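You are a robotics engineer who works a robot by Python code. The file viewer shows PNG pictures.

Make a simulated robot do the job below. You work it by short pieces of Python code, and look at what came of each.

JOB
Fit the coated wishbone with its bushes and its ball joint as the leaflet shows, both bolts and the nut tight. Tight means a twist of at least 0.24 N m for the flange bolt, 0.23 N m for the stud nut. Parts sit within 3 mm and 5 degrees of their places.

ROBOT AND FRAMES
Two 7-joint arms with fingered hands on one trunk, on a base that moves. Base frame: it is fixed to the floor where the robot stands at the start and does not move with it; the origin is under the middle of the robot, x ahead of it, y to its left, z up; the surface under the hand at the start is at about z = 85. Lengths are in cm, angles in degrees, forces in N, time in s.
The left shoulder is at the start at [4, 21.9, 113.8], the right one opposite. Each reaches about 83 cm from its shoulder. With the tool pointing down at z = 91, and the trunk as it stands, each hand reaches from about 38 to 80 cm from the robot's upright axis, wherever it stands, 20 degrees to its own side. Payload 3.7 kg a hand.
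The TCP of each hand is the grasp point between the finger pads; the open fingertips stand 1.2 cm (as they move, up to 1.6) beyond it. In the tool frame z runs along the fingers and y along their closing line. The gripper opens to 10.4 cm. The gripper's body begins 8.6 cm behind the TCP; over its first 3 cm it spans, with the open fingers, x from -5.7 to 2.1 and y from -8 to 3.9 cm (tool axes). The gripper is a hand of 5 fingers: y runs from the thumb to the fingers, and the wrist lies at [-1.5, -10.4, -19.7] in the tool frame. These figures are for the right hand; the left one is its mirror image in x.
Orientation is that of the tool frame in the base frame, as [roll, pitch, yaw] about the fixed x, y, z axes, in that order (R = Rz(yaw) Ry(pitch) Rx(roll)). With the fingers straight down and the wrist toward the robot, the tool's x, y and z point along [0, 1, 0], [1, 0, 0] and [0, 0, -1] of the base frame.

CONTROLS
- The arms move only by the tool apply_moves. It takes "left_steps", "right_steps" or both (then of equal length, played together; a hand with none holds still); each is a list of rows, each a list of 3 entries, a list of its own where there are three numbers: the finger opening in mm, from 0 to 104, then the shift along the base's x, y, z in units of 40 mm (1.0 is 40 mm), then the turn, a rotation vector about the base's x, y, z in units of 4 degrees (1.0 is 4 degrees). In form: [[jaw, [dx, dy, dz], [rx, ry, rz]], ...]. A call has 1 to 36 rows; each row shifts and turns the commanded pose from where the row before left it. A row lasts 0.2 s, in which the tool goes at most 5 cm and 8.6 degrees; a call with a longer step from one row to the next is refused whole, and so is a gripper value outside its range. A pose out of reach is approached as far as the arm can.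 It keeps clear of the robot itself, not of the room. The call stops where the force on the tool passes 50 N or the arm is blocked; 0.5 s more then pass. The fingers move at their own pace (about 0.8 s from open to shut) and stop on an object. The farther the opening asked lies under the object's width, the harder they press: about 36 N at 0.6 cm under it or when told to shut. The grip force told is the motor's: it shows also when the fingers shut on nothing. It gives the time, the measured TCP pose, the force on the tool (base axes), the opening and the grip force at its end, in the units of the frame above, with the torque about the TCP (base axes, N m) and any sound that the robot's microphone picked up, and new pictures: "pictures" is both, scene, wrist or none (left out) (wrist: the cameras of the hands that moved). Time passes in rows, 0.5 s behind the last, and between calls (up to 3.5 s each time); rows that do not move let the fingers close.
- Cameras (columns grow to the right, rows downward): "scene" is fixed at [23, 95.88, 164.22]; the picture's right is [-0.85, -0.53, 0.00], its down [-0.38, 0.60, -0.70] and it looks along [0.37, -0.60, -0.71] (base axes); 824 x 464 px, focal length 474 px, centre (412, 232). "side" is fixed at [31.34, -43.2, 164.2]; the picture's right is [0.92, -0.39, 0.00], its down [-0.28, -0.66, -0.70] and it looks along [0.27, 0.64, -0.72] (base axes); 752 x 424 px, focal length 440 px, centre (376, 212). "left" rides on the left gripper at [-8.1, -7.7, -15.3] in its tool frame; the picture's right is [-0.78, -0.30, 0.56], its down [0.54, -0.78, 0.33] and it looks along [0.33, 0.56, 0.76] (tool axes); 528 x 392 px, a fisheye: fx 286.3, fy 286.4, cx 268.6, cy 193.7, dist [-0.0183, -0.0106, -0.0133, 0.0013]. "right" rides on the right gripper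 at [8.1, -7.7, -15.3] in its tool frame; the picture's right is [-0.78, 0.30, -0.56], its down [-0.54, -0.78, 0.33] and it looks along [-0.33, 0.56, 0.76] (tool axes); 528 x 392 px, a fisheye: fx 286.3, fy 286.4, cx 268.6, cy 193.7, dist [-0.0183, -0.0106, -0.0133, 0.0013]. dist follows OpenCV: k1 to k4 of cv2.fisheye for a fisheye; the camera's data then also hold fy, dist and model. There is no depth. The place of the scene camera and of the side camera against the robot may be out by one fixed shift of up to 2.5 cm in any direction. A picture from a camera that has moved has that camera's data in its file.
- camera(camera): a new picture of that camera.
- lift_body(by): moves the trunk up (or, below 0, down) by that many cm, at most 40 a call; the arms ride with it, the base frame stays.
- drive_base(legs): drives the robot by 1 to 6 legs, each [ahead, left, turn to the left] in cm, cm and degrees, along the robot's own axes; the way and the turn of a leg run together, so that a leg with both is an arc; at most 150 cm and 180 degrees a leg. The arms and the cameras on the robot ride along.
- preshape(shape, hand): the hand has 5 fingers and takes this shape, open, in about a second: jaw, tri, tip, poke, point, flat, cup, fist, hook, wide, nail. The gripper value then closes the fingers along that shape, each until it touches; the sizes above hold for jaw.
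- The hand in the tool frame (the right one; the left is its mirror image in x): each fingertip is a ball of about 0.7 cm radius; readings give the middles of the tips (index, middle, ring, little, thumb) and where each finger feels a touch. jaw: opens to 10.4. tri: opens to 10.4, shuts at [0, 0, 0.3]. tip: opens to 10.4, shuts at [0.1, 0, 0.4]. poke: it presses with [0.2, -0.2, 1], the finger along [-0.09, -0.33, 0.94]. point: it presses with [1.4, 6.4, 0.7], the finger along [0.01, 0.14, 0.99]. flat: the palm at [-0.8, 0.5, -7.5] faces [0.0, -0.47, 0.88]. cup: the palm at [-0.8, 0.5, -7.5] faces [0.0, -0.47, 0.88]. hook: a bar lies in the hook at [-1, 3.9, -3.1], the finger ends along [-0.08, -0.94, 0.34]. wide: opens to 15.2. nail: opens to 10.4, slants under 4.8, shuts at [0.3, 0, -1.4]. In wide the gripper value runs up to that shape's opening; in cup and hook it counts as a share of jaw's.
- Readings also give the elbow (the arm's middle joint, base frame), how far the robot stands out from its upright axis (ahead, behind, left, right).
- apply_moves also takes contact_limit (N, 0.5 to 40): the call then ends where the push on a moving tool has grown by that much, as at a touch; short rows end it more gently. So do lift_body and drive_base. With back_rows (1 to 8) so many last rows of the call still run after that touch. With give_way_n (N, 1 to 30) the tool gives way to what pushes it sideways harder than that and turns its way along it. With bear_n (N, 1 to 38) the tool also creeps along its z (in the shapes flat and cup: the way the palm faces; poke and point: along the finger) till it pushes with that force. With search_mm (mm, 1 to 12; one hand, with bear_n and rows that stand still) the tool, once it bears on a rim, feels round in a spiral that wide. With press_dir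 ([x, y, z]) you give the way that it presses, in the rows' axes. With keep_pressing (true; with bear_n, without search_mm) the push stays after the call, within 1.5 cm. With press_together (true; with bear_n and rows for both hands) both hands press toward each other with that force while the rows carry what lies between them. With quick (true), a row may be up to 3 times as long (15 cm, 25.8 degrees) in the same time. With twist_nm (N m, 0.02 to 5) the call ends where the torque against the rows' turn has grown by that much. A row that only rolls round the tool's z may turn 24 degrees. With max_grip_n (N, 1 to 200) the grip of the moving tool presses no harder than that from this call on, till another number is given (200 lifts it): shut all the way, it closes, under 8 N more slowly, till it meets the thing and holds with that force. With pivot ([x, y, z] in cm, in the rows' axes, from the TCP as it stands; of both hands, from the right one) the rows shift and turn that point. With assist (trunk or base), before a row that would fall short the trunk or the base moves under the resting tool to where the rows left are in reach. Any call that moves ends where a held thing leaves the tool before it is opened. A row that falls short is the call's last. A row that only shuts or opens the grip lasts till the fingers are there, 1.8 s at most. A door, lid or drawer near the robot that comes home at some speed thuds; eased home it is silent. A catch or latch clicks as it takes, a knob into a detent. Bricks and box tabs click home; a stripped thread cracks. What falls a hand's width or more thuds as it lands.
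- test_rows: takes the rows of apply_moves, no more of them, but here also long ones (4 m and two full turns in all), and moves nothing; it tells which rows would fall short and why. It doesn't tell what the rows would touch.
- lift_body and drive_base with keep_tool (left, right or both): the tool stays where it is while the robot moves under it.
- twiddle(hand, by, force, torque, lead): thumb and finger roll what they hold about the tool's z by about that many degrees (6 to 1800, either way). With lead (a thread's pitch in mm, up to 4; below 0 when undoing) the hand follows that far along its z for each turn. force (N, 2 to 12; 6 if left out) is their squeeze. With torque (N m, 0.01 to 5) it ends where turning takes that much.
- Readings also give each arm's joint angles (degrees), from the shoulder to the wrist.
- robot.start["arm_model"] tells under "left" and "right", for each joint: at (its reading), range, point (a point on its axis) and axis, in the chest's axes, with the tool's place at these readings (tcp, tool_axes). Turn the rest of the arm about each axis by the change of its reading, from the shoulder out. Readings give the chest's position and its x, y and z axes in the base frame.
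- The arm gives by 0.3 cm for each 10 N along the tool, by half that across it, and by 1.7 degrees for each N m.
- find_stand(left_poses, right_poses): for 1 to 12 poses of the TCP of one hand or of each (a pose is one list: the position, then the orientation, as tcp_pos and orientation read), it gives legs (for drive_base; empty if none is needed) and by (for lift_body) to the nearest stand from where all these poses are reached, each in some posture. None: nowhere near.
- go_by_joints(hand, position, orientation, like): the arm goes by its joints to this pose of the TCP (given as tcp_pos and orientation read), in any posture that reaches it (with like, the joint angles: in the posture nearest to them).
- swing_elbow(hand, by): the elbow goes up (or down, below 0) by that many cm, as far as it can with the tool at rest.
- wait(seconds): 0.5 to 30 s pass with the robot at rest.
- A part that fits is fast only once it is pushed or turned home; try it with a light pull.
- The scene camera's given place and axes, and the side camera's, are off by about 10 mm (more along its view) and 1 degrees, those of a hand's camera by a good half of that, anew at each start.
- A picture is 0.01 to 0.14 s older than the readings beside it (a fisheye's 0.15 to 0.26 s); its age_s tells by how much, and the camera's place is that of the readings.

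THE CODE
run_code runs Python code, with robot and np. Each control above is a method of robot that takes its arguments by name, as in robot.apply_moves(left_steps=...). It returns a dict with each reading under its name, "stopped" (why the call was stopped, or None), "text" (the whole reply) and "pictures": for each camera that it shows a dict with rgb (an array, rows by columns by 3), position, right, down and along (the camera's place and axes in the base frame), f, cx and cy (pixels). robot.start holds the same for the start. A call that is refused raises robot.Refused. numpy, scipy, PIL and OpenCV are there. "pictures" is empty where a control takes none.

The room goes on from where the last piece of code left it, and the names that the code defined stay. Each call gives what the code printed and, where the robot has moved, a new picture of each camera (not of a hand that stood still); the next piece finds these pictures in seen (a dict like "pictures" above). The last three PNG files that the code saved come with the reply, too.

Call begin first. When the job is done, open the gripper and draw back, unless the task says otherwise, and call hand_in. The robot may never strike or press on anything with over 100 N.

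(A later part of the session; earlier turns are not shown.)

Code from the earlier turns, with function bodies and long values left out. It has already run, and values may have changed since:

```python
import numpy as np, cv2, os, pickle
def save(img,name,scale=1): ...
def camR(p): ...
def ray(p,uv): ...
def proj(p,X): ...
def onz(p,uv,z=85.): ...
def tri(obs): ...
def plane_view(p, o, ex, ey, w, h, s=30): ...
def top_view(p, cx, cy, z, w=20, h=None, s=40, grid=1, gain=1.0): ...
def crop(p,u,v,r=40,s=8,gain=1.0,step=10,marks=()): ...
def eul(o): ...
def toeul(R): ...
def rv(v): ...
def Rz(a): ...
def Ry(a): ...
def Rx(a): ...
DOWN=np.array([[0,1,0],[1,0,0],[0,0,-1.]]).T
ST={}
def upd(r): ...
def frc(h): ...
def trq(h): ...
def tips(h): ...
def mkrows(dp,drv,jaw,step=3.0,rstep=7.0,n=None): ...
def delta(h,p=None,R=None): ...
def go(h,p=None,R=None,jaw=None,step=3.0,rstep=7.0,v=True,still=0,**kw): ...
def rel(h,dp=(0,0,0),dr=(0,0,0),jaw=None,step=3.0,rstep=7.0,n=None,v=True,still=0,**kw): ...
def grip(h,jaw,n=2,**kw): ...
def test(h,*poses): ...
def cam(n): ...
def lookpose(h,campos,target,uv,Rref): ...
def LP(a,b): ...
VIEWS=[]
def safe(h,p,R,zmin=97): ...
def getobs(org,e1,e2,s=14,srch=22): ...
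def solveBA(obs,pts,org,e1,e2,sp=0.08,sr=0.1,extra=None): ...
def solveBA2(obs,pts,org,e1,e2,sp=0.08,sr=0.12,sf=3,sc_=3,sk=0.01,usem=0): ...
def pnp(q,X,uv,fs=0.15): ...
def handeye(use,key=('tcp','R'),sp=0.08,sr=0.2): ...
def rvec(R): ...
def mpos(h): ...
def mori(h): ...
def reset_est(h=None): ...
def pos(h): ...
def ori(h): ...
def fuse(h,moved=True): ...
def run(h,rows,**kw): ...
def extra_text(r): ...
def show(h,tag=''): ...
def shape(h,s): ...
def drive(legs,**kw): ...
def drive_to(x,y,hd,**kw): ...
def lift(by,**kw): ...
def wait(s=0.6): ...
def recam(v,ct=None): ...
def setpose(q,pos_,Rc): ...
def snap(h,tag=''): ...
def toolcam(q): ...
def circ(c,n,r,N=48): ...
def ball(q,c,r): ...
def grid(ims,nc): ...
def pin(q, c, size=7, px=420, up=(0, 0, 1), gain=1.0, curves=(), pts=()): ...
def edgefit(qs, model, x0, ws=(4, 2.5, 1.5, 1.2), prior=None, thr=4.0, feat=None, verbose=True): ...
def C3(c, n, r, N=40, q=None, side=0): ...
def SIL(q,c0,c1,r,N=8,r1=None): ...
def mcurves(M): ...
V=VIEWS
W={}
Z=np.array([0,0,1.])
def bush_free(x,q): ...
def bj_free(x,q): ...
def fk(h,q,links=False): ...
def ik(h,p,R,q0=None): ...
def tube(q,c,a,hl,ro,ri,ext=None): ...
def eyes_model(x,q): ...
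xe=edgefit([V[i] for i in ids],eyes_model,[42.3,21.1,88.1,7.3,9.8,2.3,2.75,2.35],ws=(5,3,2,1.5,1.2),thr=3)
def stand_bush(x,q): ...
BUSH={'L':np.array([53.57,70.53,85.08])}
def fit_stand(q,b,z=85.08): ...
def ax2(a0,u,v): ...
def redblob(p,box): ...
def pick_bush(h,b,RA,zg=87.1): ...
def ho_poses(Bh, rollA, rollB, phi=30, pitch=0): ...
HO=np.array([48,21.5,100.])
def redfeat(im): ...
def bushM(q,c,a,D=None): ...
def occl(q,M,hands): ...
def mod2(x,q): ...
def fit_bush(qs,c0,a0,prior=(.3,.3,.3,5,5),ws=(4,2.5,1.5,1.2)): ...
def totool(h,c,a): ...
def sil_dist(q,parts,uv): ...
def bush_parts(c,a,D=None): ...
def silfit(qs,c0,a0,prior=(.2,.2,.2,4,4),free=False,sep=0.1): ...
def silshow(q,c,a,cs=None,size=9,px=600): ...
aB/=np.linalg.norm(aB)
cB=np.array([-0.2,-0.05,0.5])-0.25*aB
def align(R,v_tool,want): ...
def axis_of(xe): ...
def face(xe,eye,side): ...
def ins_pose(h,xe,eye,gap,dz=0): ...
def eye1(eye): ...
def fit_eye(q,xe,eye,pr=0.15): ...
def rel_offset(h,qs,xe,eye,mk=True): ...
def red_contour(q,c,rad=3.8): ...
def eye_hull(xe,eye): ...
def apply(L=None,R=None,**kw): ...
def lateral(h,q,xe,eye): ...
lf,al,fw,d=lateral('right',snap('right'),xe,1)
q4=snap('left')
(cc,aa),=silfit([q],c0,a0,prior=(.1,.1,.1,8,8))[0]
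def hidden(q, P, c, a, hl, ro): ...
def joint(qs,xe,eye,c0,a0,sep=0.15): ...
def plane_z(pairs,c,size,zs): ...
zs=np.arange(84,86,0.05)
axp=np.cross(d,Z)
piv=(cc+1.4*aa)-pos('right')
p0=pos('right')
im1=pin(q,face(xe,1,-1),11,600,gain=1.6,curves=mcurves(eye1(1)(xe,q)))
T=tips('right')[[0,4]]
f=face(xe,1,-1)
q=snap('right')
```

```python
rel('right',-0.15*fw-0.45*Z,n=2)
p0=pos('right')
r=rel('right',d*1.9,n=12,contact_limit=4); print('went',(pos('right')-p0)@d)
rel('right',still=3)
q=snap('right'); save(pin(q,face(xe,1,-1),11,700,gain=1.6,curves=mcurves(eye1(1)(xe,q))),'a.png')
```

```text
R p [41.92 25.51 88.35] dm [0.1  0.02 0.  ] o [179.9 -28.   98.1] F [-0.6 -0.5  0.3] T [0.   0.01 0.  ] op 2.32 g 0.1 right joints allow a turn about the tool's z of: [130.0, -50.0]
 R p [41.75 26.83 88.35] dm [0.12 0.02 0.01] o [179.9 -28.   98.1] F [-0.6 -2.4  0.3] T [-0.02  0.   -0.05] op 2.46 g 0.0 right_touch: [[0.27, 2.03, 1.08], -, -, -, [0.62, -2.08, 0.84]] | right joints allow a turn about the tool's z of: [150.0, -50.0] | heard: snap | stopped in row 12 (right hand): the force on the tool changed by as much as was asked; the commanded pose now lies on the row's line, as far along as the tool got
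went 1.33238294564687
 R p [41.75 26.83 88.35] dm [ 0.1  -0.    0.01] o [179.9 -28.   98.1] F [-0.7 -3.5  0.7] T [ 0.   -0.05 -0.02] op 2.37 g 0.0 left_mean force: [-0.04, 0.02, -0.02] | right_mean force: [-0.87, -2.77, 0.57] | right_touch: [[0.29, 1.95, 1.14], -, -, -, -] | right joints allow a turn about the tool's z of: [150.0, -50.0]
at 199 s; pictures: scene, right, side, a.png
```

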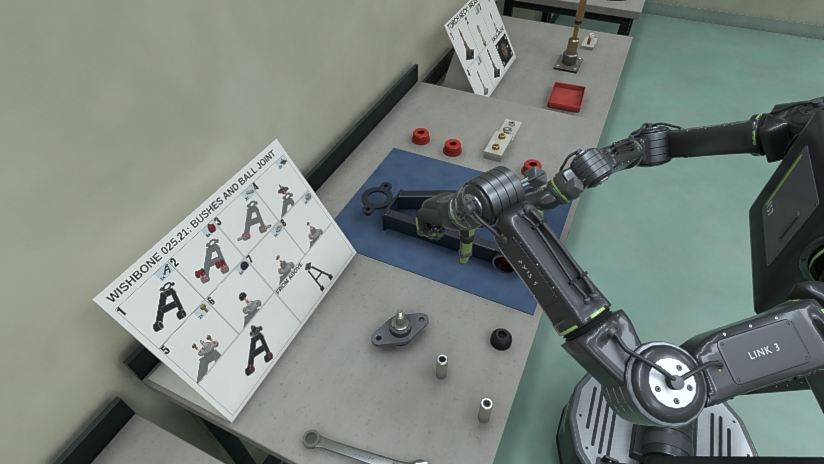

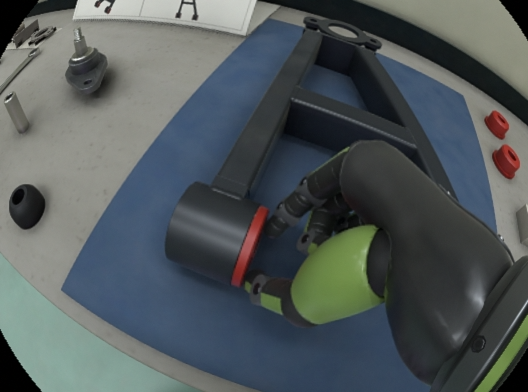

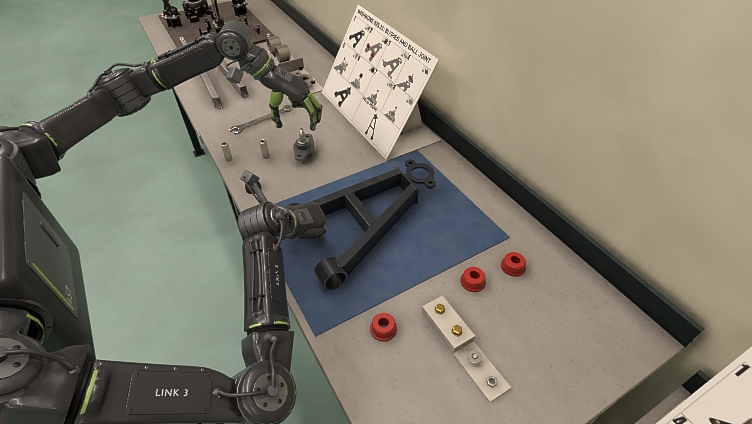

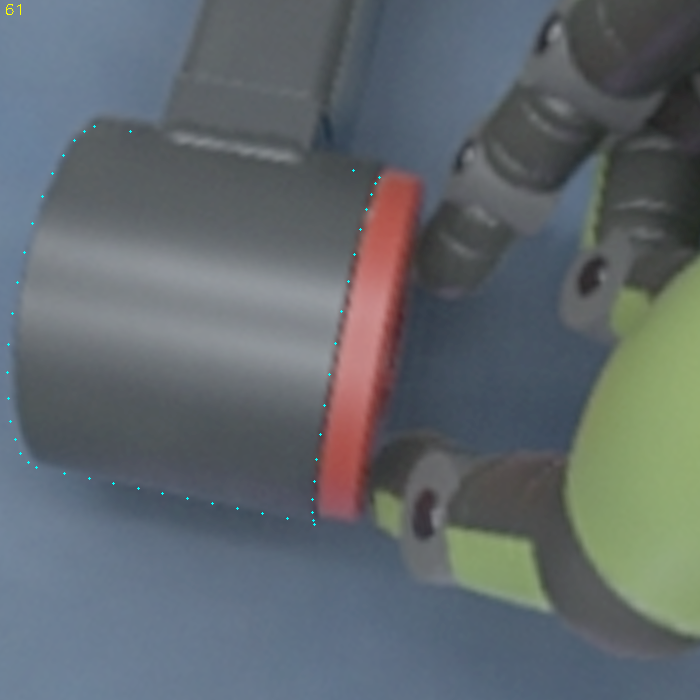

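```python
rel('right',-1.5*d,n=2); rel('right',[0,0,14]); OCC=[]
go('right',[48,-30,110],Rz(-5)@DOWN)
b=BUSH['3']; RA=Rz(-25)@DOWN
test('left',([48,20,104],RA),([b[0],b[1],100],RA),([b[0],b[1],87],RA))
```

```text
R p [41.94 25.37 88.34] dm [-0.    0.08 -0.01] o [180.  -28.1  98.1] F [0.2 0.6 0.2] T [0.02 0.02 0.  ] op 2.39 g 0.1 right joints allow a turn about the tool's z of: [130.0, -50.0]
 R p [ 41.9   25.41 102.33] dm [-0.15  0.17 -0.06] o [-180.   -28.1   98.1] F [0.2 0.7 0.1] T [-0.02  0.03 -0.01] op 2.39 g 0.1 right joints allow a turn about the tool's z of: [130.0, -170.0]
 R p [ 48.01 -30.   109.98] dm [ 0.07 -0.02 -0.08] o [-180.    -0.1   85. ] F [ 0.   0.2 -0.2] T [ 0.    0.   -0.02] op 2.39 g 0.1 right joints allow a turn about the tool's z of: [120.0, -80.0]
9 rows: every row is in reach
left fingertips at the last pose, as now bent (base frame): [[52.5, -5.7, 86.6], [53.3, -4.1, 86.6], [49.6, -0.6, 92.5], [50.0, 0.5, 93.2], [45.5, -1.5, 86.6]]
at 206 s; pictures: scene, right, side
```

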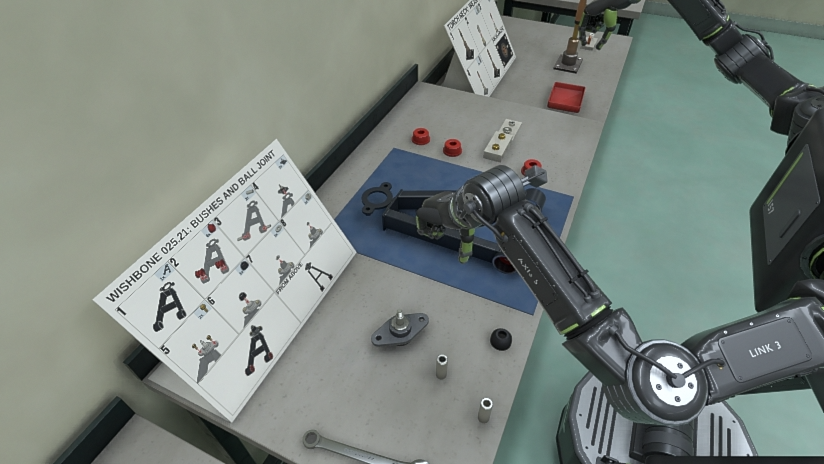

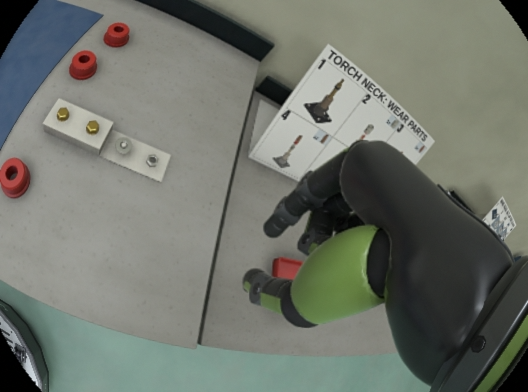

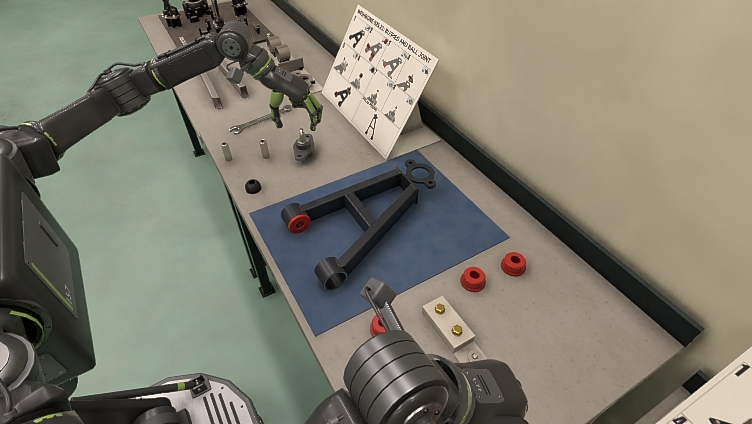

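```python
def fit_stand(q,b,z=84.85):
    x=edgefit([q],lambda x,q:bushM(q,np.array([x[0],x[1],z]),Z),b[:2],ws=(5,3,1.5,1.2)); return np.array([x[0],x[1],z])
go('left',[48,20,104],RA); go('left',[b[0],b[1],100],RA)
b=pick_bush('left',b,RA)
q=snap('left')
if b is not None: save(pin(q,b+Z,14,600,curves=mcurves(bushM(q,b,Z))),'a.png')
```

```text
L p [ 48.01  20.   103.98] dm [ 0.06 -0.02 -0.07] o [179.9   0.   65. ] F [ 0.2 -0.7  0.8] T [0.   0.02 0.  ] op 6.75 g 0.0 left joints allow a turn about the tool's z of: [80.0, -110.0]
 L p [ 49.27  -3.18 100.  ] dm [ 0.01  0.12 -0.02] o [179.9   0.   65. ] F [-0.3 -0.3 -0.7] T [0.01 0.01 0.01] op 6.75 g 0.0 left joints allow a turn about the tool's z of: [30.0, 0.0]
 L p [49.29 -3.19 92.01] dm [0.07 0.05 0.05] o [180.   0.  65.] F [-0.6 -0.9  0.4] T [-0.02  0.    0.  ] op 7.29 g 0.1 left_mean force: [0.06, -0.07, -0.02] | right_mean force: [0.08, 0.27, 0.15] | left joints allow a turn about the tool's z of: [30.0, 0.0]
fit [49.37 -2.86] n [71] med 0.46
fit [49.36 -3.01] n [74] med 0.53
moved [49.27 -3.2  85.21] [49.37 -2.86 84.85] [49.36 -3.01 84.85]
at 214 s; pictures: scene, left, side
```

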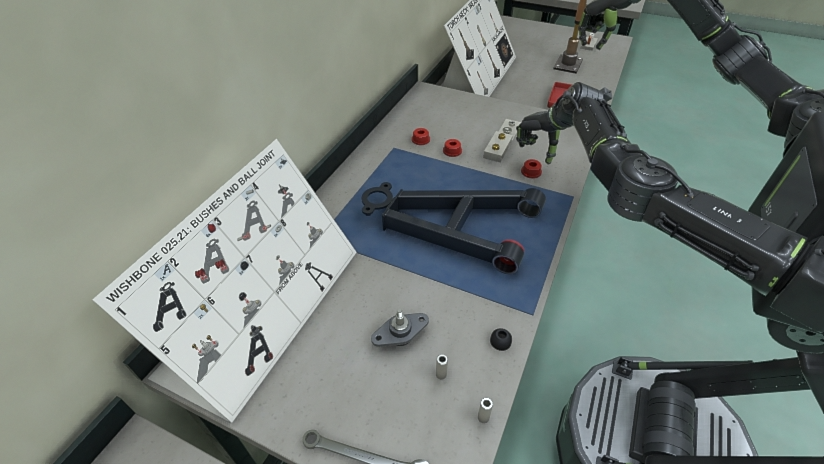

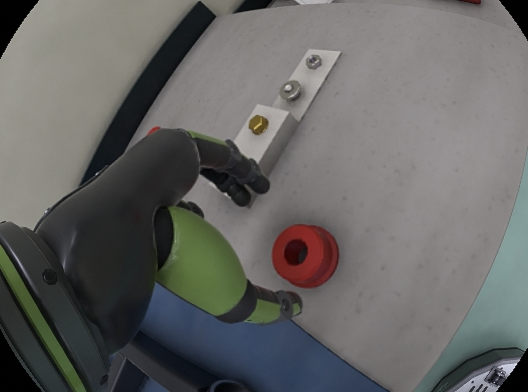

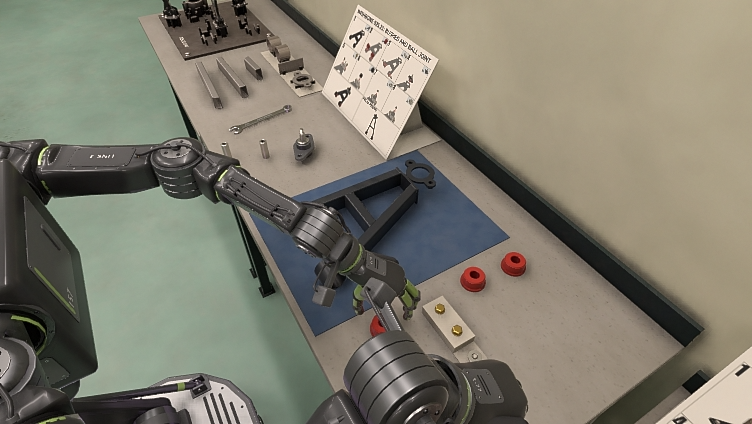

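```python
def fit_stand(q,b,z=84.88):
    (c,a),=silfit([q],[b[0],b[1],z],Z,prior=(1,1,1e-3,1e-2,1e-2))[0]; return c
print(fit_stand(VIEWS[-3],BUSH['3']),fit_stand(VIEWS[-2],BUSH['3']))
b=pick_bush('left',np.r_[BUSH['3'][:2],84.88],RA)
q=snap('left')
if b is not None: save(pin(q,b+Z,14,600,curves=mcurves(bushM(q,b,Z))),'a.png')
```

```text
silfit [ 0.19  0.39 -0.    0.    0.  ] []  med 0.39
silfit [ 0.19  0.24 -0.    0.    0.  ] []  med 0.42
[49.46 -2.82 84.88] [49.46 -2.97 84.88]
 L p [49.28 -3.19 92.  ] dm [0.02 0.07 0.01] o [180.   0.  65.] F [-0.7 -0.1 -0.6] T [-0.01 -0.01  0.02] op 7.29 g 0.1 left_mean force: [0.33, -0.07, -0.05] | right_mean force: [-0.04, 0.05, -0.12] | left joints allow a turn about the tool's z of: [30.0, 0.0]
silfit [ 0.2   0.25 -0.    0.    0.  ] []  med 0.35
silfit [ 0.01 -0.01 -0.    0.    0.  ] []  med 0.37
 L p [49.48 -2.98 87.1 ] dm [ 0.02 -0.09 -0.02] o [180.   0.  65.] F [0.5 0.7 0.6] T [-0.03  0.   -0.04] op 6.44 g 0.1 left joints allow a turn about the tool's z of: [20.0, 0.0]
 L p [49.48 -2.98 87.1 ] dm [ 0.02 -0.1  -0.01] o [180.   0.  65.] F [-0.1  1.  -0.3] T [-0.01  0.02  0.01] op 3.9 g 8.2 left_mean force: [-0.06, 0.09, 0.12] | left_touch: [[-0.77, 2.09, 0.44], [0.59, 1.94, 0.29], -, -, [-0.02, -2.25, 0.3]] | right_mean force: [0.15, -0.05, -0.06] | left joints allow a turn about the tool's z of: [20.0, 0.0]
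[[-0.96, 2.64, 0.38], [0.87, 2.4, 0.38], [2.54, -0.74, -6.27], [3.58, -0.68, -6.76], [0.0, -2.8, 0.33]]
at 220 s; pictures: scene, left, side, a.png
```

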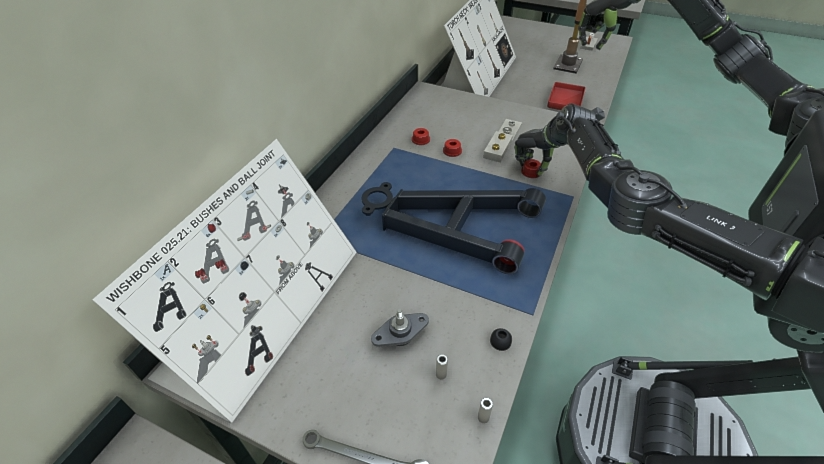

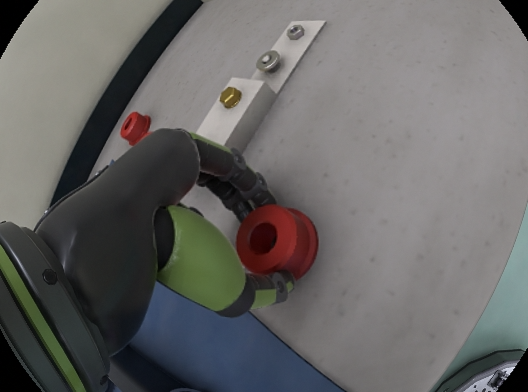

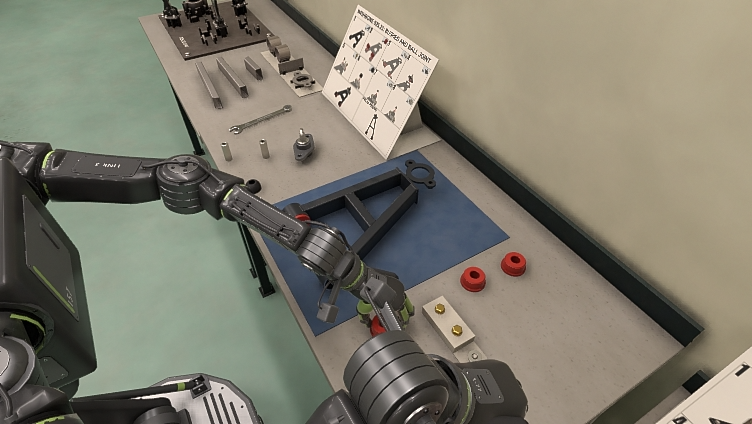

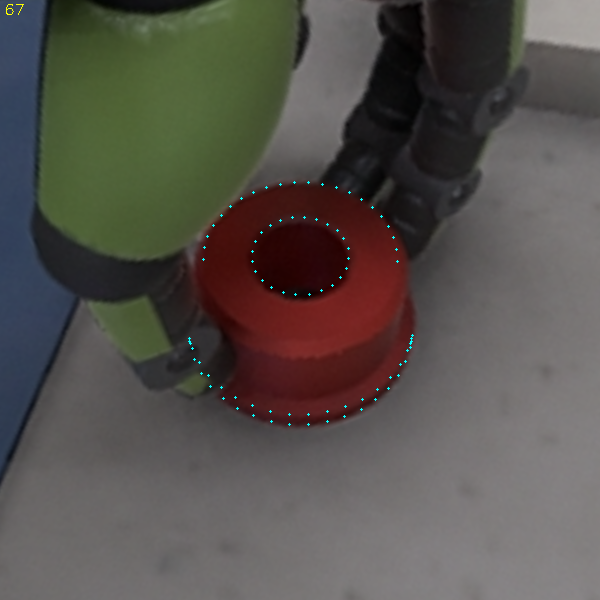

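```python
_snap=snap
def snap(h,tag='',w=0.6):
    if w: wait(w)
    return _snap(h,tag)
def other(h): return 'left' if h=='right' else 'right'
def ho_approach(B):
    A=other(B); sg=1 if A=='left' else -1
    RA_,RB_=ho_poses(B,45,0)
    qt=toolcam(snap(A)); (cA,aA),=silfit([qt],[0,-0.2,2.15],[0,0,-1.],prior=(.12,.12,.12,1.5,1.5))[0]; print('in A',cA,aA)
    pA=HO-RA_@(cA+0.25*aA)
    for p in(pA+[0,8*sg,4],pA):
        if go(A,p,RA_)['stopped']: return None
    pB=HO-RB_@np.array([0,0,0.35])
    for p in(pB-12*RB_[:,2]+[0,0,2],pB-4*RB_[:,2]):
        if go(B,p,RB_,jaw=76)['stopped']: return None
    qb=snap(B); qa=snap(A,w=0)
    cw=pos(A)+ori(A)@cA; aw=ori(A)@aA
    (cb,ab),(ca,_)=silfit([qb,qa],cw,aw,prior=(.1,.1,.1,1.5,1.5))[0]; print('pred',cw,aw,'B sees',cb,ab,'A sees',ca)
    pB=cb+0.25*ab-RB_@np.array([0,-0.05,0.42])
    r=go(B,pB,RB_,jaw=70,step=1.0,contact_limit=3)
    qb=snap(B); qa=snap(A,w=0)
    save(grid([pin(q,cb+aw,11,600,gain=1.3,curves=mcurves(bushM(q,cb,ab)),pts=[tips(B)[[0,4]]]) for q in(qa,qb)],2),'a.png')
    return cb,ab
grip('left',28,max_grip_n=12)
rel('left',[0,0,3],step=0.8); go('left',[49,0,103]); go('left',[48,24,105])
ho=ho_approach('right')
```

```text
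L p [49.48 -2.98 87.1 ] dm [ 0.02 -0.1   0.  ] o [180.   0.  65.] F [-1.  -0.7 -0.4] T [-0.03  0.02 -0.01] op 3.9 g 9.0 left_mean force: [0.12, -0.14, -0.14] | left_touch: [[-0.75, 2.13, 0.41], [0.67, 2.03, 0.24], -, -, [-0.01, -2.33, 0.23]] | right_mean force: [-0.09, 0.13, 0.19] | left joints allow a turn about the tool's z of: [20.0, 0.0]
 L p [49.48 -3.01 90.09] dm [-0.01 -0.15 -0.02] o [179.9   0.   65. ] F [-0.8  0.3 -0.6] T [ 0.03 -0.01  0.  ] op 3.91 g 8.2 left_touch: [[-0.81, 2.2, 0.43], [0.58, 2.01, 0.3], -, -, [-0.03, -2.26, 0.25]] | left joints allow a turn about the tool's z of: [30.0, 0.0]
 L p [ 49.01  -0.03 103.  ] dm [ 0.07 -0.17  0.01] o [179.9   0.   65. ] F [ 0.4 -0.4  0.1] T [0.01 0.02 0.  ] op 3.84 g 8.3 left_touch: [[-0.93, 2.08, 0.41], [0.52, 2.0, 0.34], -, -, [0.01, -2.24, 0.3]] | left joints allow a turn about the tool's z of: [40.0, -20.0]
 L p [ 47.98  23.99 104.98] dm [-0.12 -0.06 -0.08] o [179.9   0.   64.9] F [-0.6  0.5 -0.7] T [ 0.03 -0.01 -0.03] op 3.88 g 8.4 left_touch: [[-0.94, 2.07, 0.41], [0.62, 1.98, 0.27], -, -, [-0.11, -2.28, 0.33]] | left joints allow a turn about the tool's z of: [80.0, -120.0]
silfit [-0.04  0.15 -0.03 -2.68  1.85] []  med 0.18
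in A [-0.02 -0.05  2.12] [-0.05 -0.02 -1.  ]
 L p [ 47.81  31.15 104.87] dm [ 0.04  0.05 -0.08] o [-129.2   37.8  160.9] F [ 0.3 -0.3 -0.7] T [0.04 0.02 0.01] op 3.97 g 8.3 left_touch: [[-0.91, 2.09, 0.28], [0.59, 1.94, 0.38], -, -, [-0.04, -2.32, 0.34]] | left joints allow a turn about the tool's z of: [160.0, -80.0]
 L p [ 47.79  23.13 100.87] dm [-0.01 -0.09 -0.05] o [-129.3   37.7  160.9] F [ 0.5  0.4 -0.2] T [ 0.   -0.01  0.01] op 3.97 g 8.5 left_touch: [[-0.89, 2.06, 0.24], [0.52, 1.94, 0.34], -, -, [0.01, -2.3, 0.3]] | left joints allow a turn about the tool's z of: [60.0, -90.0]
 R p [ 49.27  11.45 109.12] dm [-0.28 -0.12  0.19] o [-180.   -55.1   97.5] F [ 0.  -0.7  0.7] T [ 0.    0.01 -0.02] op 7.74 g 0.1 left_touch: [[-0.88, 2.16, 0.22], [0.57, 1.95, 0.29], -, -, [-0.03, -2.28, 0.25]] | right joints allow a turn about the tool's z of: [120.0, -120.0]
 R p [ 48.47  17.95 102.51] dm [ 0.01 -0.07  0.06] o [-180.   -55.1   97.5] F [ 0.3  0.  -0.4] T [ 0.   -0.02 -0.02] op 7.74 g 0.0 left_touch: [[-0.88, 2.06, 0.33], [0.62, 2.0, 0.31], -, -, [0.04, -2.28, 0.29]] | right joints allow a turn about the tool's z of: [140.0, -130.0]
silfit [ 0.02  0.41 -0.19  1.19  2.48] [-0.   -0.42  0.19]  med 0.21
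pred [48.02 21.27 99.85] [-0.09  0.83  0.54] B sees [48.05 21.68 99.66] [-0.13  0.83  0.55] A sees [48.04 21.27 99.86]
 R p [ 48.13  21.54 100.03] dm [ 0.09 -0.08 -0.04] o [-180.   -55.1   97.5] F [-0.9  0.3  0. ] T [ 0.01  0.02 -0.01] op 6.88 g 0.0 left_touch: [[-0.91, 2.19, 0.31], [0.6, 1.95, 0.28], -, -, [-0.07, -2.33, 0.25]] | right joints allow a turn about the tool's z of: [140.0, -120.0]
at 240 s; pictures: scene, right, left, side, a.png
```

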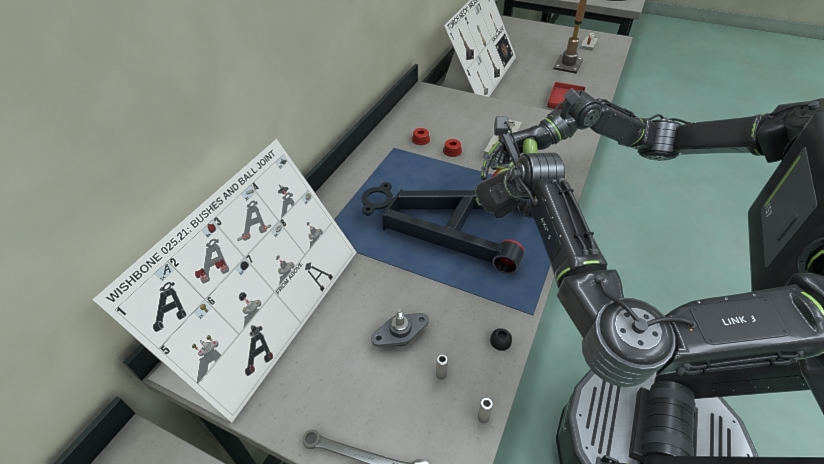

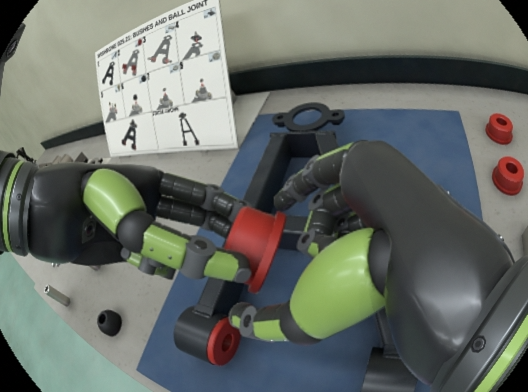

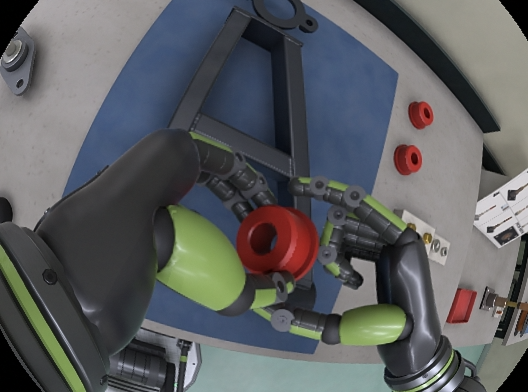

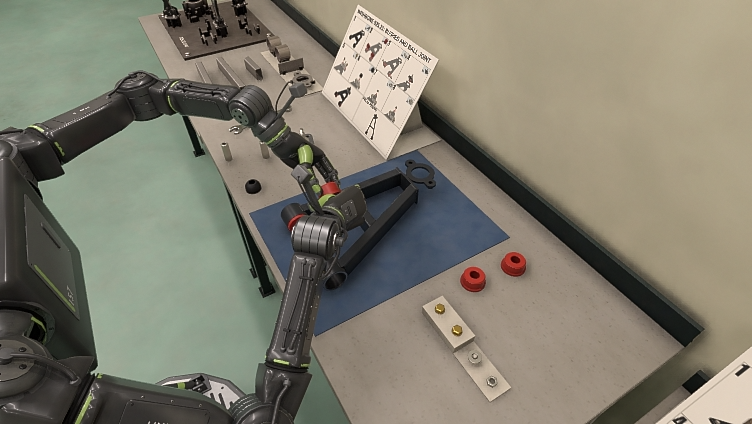

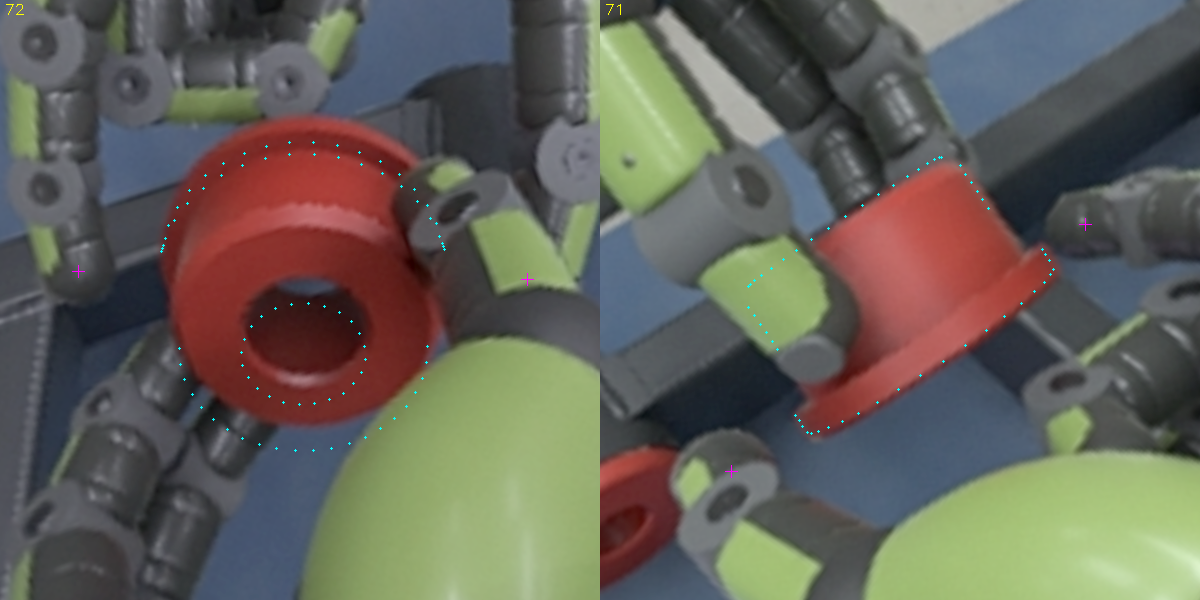

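```python
def two_view(qb,qa,c0,a0):
    (cb,ab),(ca,aa)=silfit([qb,qa],c0,a0,prior=(.3,.3,.3,1.5,1.5),sep=0.4)[0]
    mb,ma=cb+1.2*ab,ca+1.2*aa
    X,e=tri([(qb,proj(qb,mb)),(qa,proj(qa,ma))]); print('rays meet within px',e)
    return X-1.2*ab,ab
def ho_close(B,c0,a0):
    A=other(B); RB_=ori(B)
    cb,ab=two_view(snap(B),snap(A,w=0),c0,a0); pB=cb+0.25*ab-RB_@np.array([0,-0.05,0.42]); print('corr',pB-pos(B))
    if np.linalg.norm(pB-pos(B))>0.8: return None
    go(B,pB,step=0.5,v=False)
    grip(B,35,n=4,max_grip_n=16); print(ST[B+'_fingertips'])
    qb=snap(B,w=0); qa=snap(A,w=0)
    save(grid([pin(q,cb+ab,11,600,gain=1.3,curves=mcurves(bushM(q,cb,ab)),pts=[tips(B)[[0,4]]]) for q in(qa,qb)],2),'a.png')
    return cb,ab
ho=ho_close('right',*ho)
```

```text
silfit [-0.02 -0.2   0.09  1.75 -1.45] [-0.   -0.23  0.14]  med 0.22
rays meet within px [0.7, 0.7]
corr [-0.09 -0.34  0.34]
 R p [ 48.05  21.21 100.36] dm [ 0.06  0.11 -0.06] o [-179.9  -55.1   97.4] F [ 0.   0.4 -0.2] T [-0.01  0.02  0.01] op 4.58 g 16.0 left_mean force: [-0.1, -0.07, -0.1] | left_touch: [[-0.97, 2.08, 0.38], [0.61, 2.02, 0.3], -, -, [-0.01, -2.31, 0.31]] | right_mean force: [0.21, 0.1, 0.12] | right_touch: [[-0.07, 2.61, 0.34], -, -, -, [0.0, -2.73, 0.42]] | right joints allow a turn about the tool's z of: [140.0, -120.0]
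[[-0.16, 3.04, 0.38], [-0.9, -0.36, -5.54], [-2.52, -0.68, -6.3], [-3.62, -0.73, -6.82], [0.01, -3.29, 0.32]]
at 242 s; pictures: scene, right, side, a.png
```

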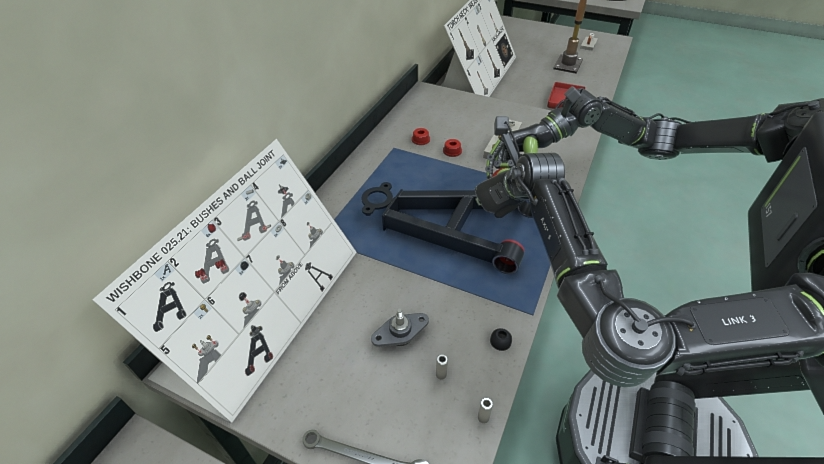

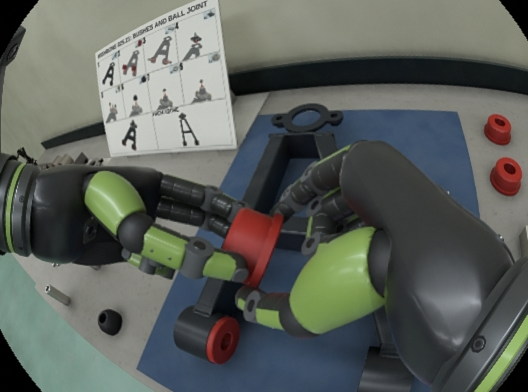

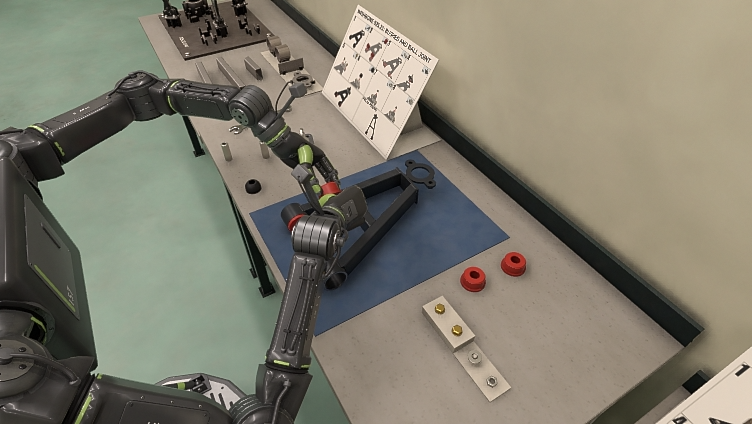

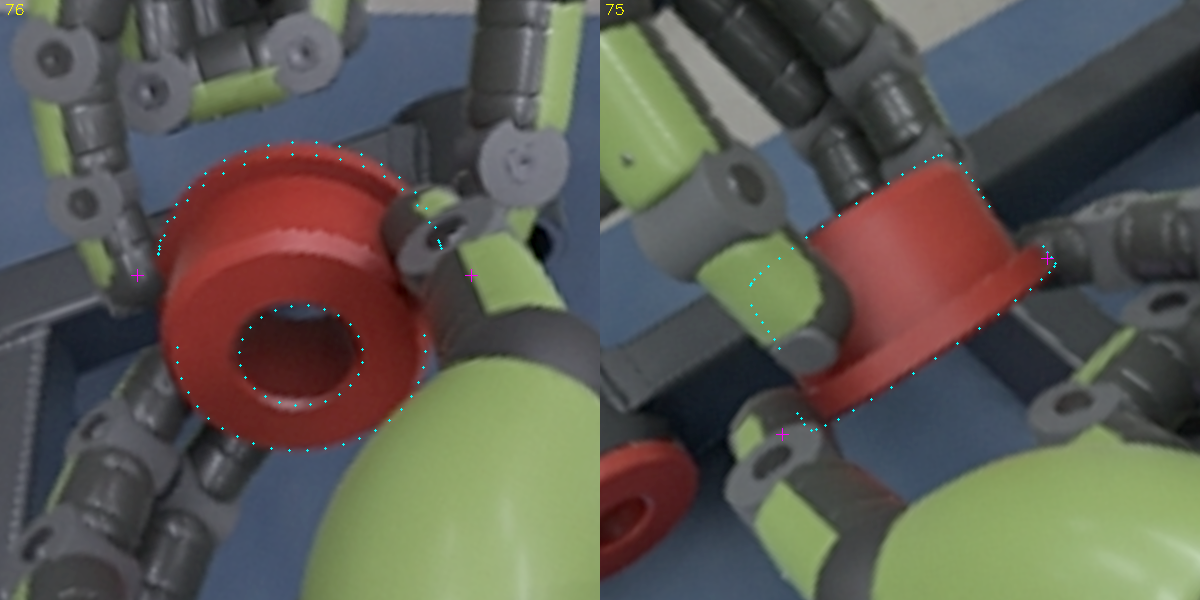

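```python
def ho_release(B,cb,ab):
    global cB,aB
    A=other(B)
    grip(A,66,n=3,v=False); rel(A,3.5*ab,step=1.0,v=False)
    grip(B,30,max_grip_n=20)
    qb=snap(B); qa=snap(A,w=0)
    c1,a1=two_view(qb,qa,cb,ab); cB,aB=totool(B,c1,a1); print('in B: mid',cB+0.25*aB,'axis',np.degrees(np.arcsin(aB)))
    rel(A,5*ab+[0,0,3],v=False)
ho_release('right',*ho)
go('left',[50,36,108],Rz(-20)@DOWN)
go('left',[50,27,101],Rz(-30)@DOWN)
p,R=ins_pose('right',xe,-1,1.5,5); go('right',p+[0,0,6],R)
p,R=ins_pose('right',xe,-1,1.0,0.7); go('right',p,R,step=1.5,contact_limit=4)
q=snap('right'); q4=snap('left',w=0)
res=joint([q,q4],xe,-1,pos('right')+ori('right')@cB,ori('right')@aB)
```

```text
R p [ 48.05  21.21 100.36] dm [-0.01  0.02  0.  ] o [-179.9  -55.1   97.4] F [-0.5  0.3 -0.3] T [-0.01  0.    0.  ] op 4.4 g 19.6 left_mean force: [0.1, -0.18, 0.11] | right_mean force: [-0.15, 0.17, 0.33] | right_touch: [[-0.06, 2.62, 0.3], -, -, -, [-0.14, -2.61, 0.43]] | right joints allow a turn about the tool's z of: [140.0, -120.0]
silfit [-0.04  0.06 -0.19  2.95 -1.01] [-0.09 -0.04  0.05]  med 0.14
rays meet within px [0.5, 0.4]
in B: mid [-0.07 -0.16  0.5 ] axis [62.74 -1.07 27.23]
 L p [ 49.98  36.02 107.97] dm [-0.13  0.08 -0.18] o [180.   0.  70.] F [-0.3  0.1 -0.1] T [0.03 0.01 0.  ] op 6.63 g 0.1 right_touch: [[0.0, 2.59, 0.37], -, -, -, [0.02, -2.66, 0.41]] | left joints allow a turn about the tool's z of: [60.0, -120.0]
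 L p [ 50.01  27.01 101.  ] dm [0.06 0.07 0.02] o [-180.    0.   60.] F [ 0.  -1.1  0.4] T [-0.03  0.01  0.  ] op 6.63 g 0.1 right_touch: [[0.03, 2.62, 0.22], -, -, -, [-0.11, -2.61, 0.41]] | left joints allow a turn about the tool's z of: [60.0, -120.0]
 R p [44.67  5.33 99.4 ] dm [-0.02  0.16 -0.1 ] o [-179.9  -27.3   96.4] F [ 0.4 -0.1 -0.9] T [-0.01  0.02  0.  ] op 4.38 g 20.6 right_touch: [[-0.06, 2.63, 0.32], -, -, -, [0.0, -2.71, 0.42]] | right joints allow a turn about the tool's z of: [160.0, -200.0]
 R p [44.6   5.78 89.13] dm [-0.04 -0.07  0.08] o [-180.   -27.2   96.4] F [ 0.8  0.7 -1.3] T [0.01 0.01 0.07] op 4.3 g 20.0 right_touch: [[0.01, 2.7, 0.28], -, -, -, [-0.19, -2.63, 0.25]] | right joints allow a turn about the tool's z of: [130.0, -190.0]
eye dev [-0.12 -0.08  0.09  0.03] view shift [0.09 0.19 0.05] 
 back fw/along/up [ 0.18 -3.7   0.63] front [ 0.22 -0.95  0.55] axis err fw/up [ 0.74 -1.57]
at 260 s; pictures: scene, right, left, side, a.png
```

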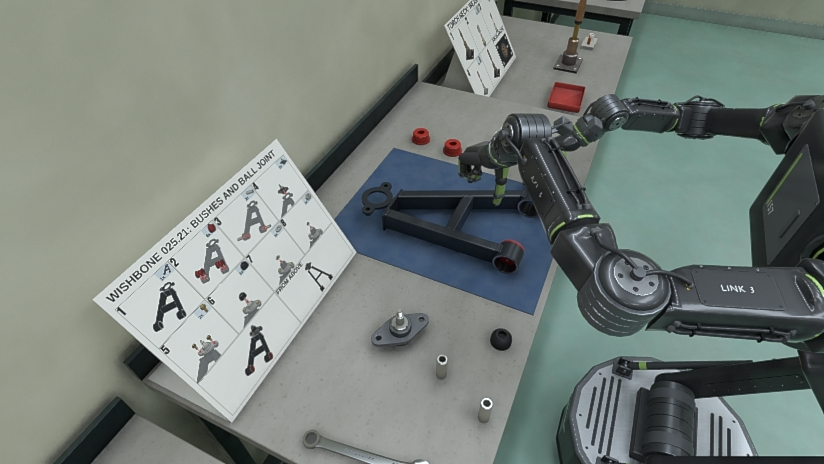

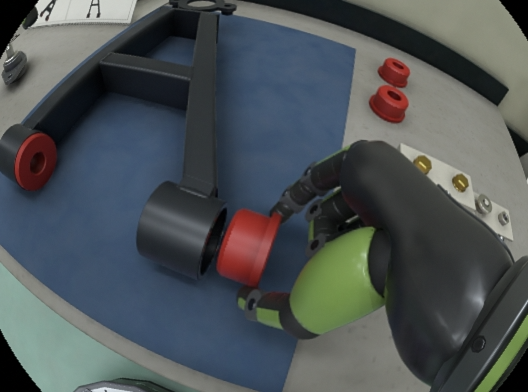

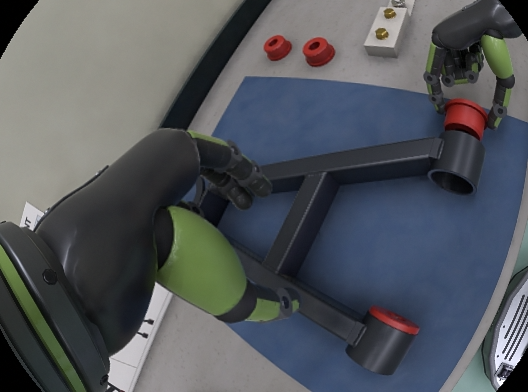

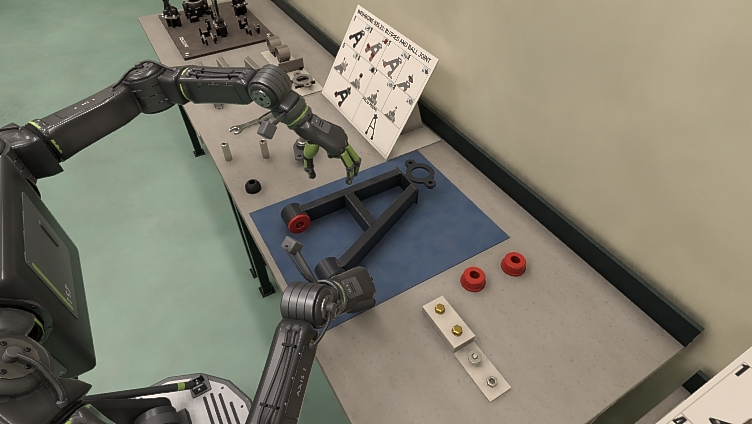

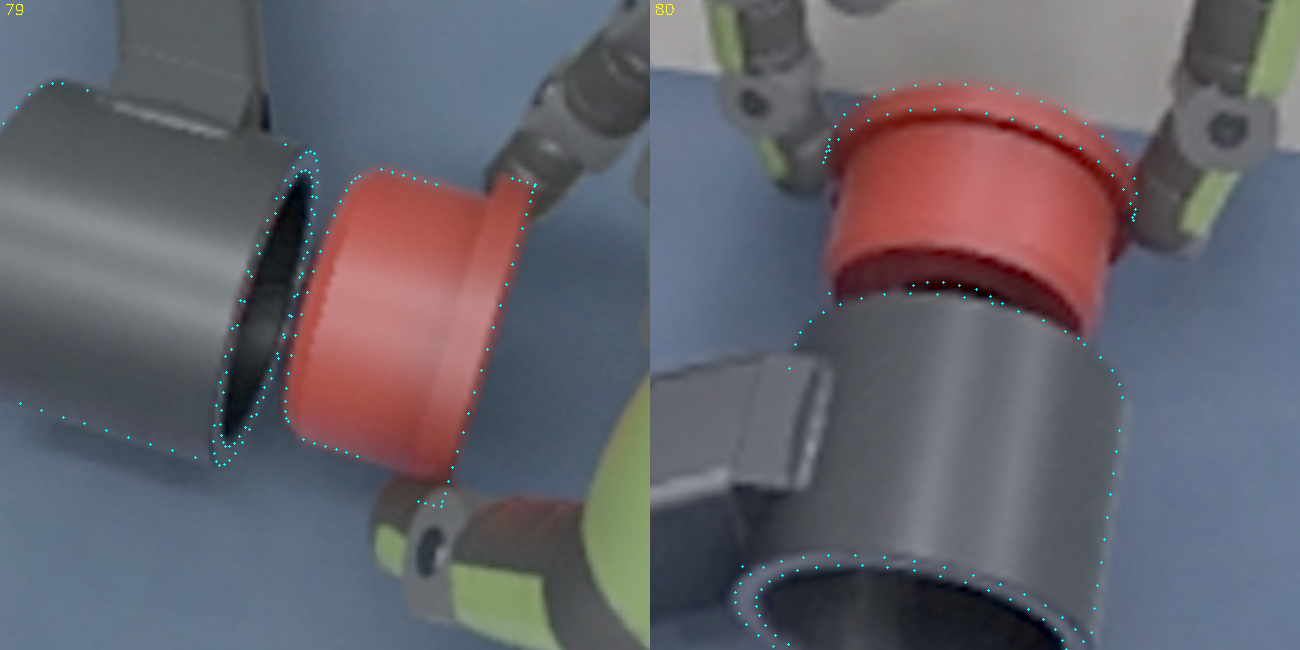

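```python
def correct(h,res,gap=0.45,up=0.03):
    bk,fr,ab,B=res; fw,d,_=B
    c=pos(h)+ori(h)@(cB+2.75*aB); rot=np.cross(ab,d); rot=np.degrees(rot)*0.8
    dp=-fr[0]*fw+(-gap-fr[1])*d+(up-fr[2])*Z
    return rel(h,dp,rot,n=3,pivot=list(map(float,c-pos(h))))
def slide_in(h,res,depth=1.55):
    bk,fr,ab,B=res; fw,d,_=B
    rel(h,-0.8*fr[0]*fw+0.6*(0.03-fr[2])*Z,n=1,v=False)
    p0=pos(h); r=rel(h,d*(depth-fr[1]),n=12,contact_limit=4); print('depth',(pos(h)-p0)@d+fr[1]); return r
correct('right',res)
q=snap('right'); q4=snap('left',w=0)
res=joint([q,q4],xe,-1,pos('right')+ori('right')@cB,ori('right')@aB)
if abs(res[1][0])<0.2 and abs(res[1][2])<0.2:
    slide_in('right',res); q=snap('right'); save(pin(q,face(xe,-1,-1),11,600,gain=1.6,curves=mcurves(eye1(-1)(xe,q))),'b.png')
```

```text
R p [44.34  6.25 88.58] dm [-0.02  0.01  0.12] o [-180.   -28.5   97. ] F [ 0.3  0.1 -0.3] T [-0.02  0.    0.02] op 4.29 g 20.1 right_touch: [[-0.02, 2.62, 0.32], -, -, -, [0.03, -2.51, 0.38]] | right joints allow a turn about the tool's z of: [140.0, -190.0]
eye dev [-0.15 -0.13  0.12  0.11] view shift [ 0.13  0.23 -0.01] 
 back fw/along/up [-0.02 -3.15  0.12] front [ 0.01 -0.4   0.13] axis err fw/up [0.65 0.21]
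 R p [44.1   8.18 88.53] dm [ 0.09 -0.06  0.07] o [-180.   -28.5   96.9] F [ 1.  -0.2 -1.5] T [-0.01  0.    0.04] op 4.29 g 20.3 right_touch: [[-0.02, 2.61, 0.41], -, -, -, [-0.05, -2.58, 0.36]] | right joints allow a turn about the tool's z of: [130.0, -200.0]
depth 1.5349836330000928
at 265 s; pictures: scene, right, side, a.png, b.png
```

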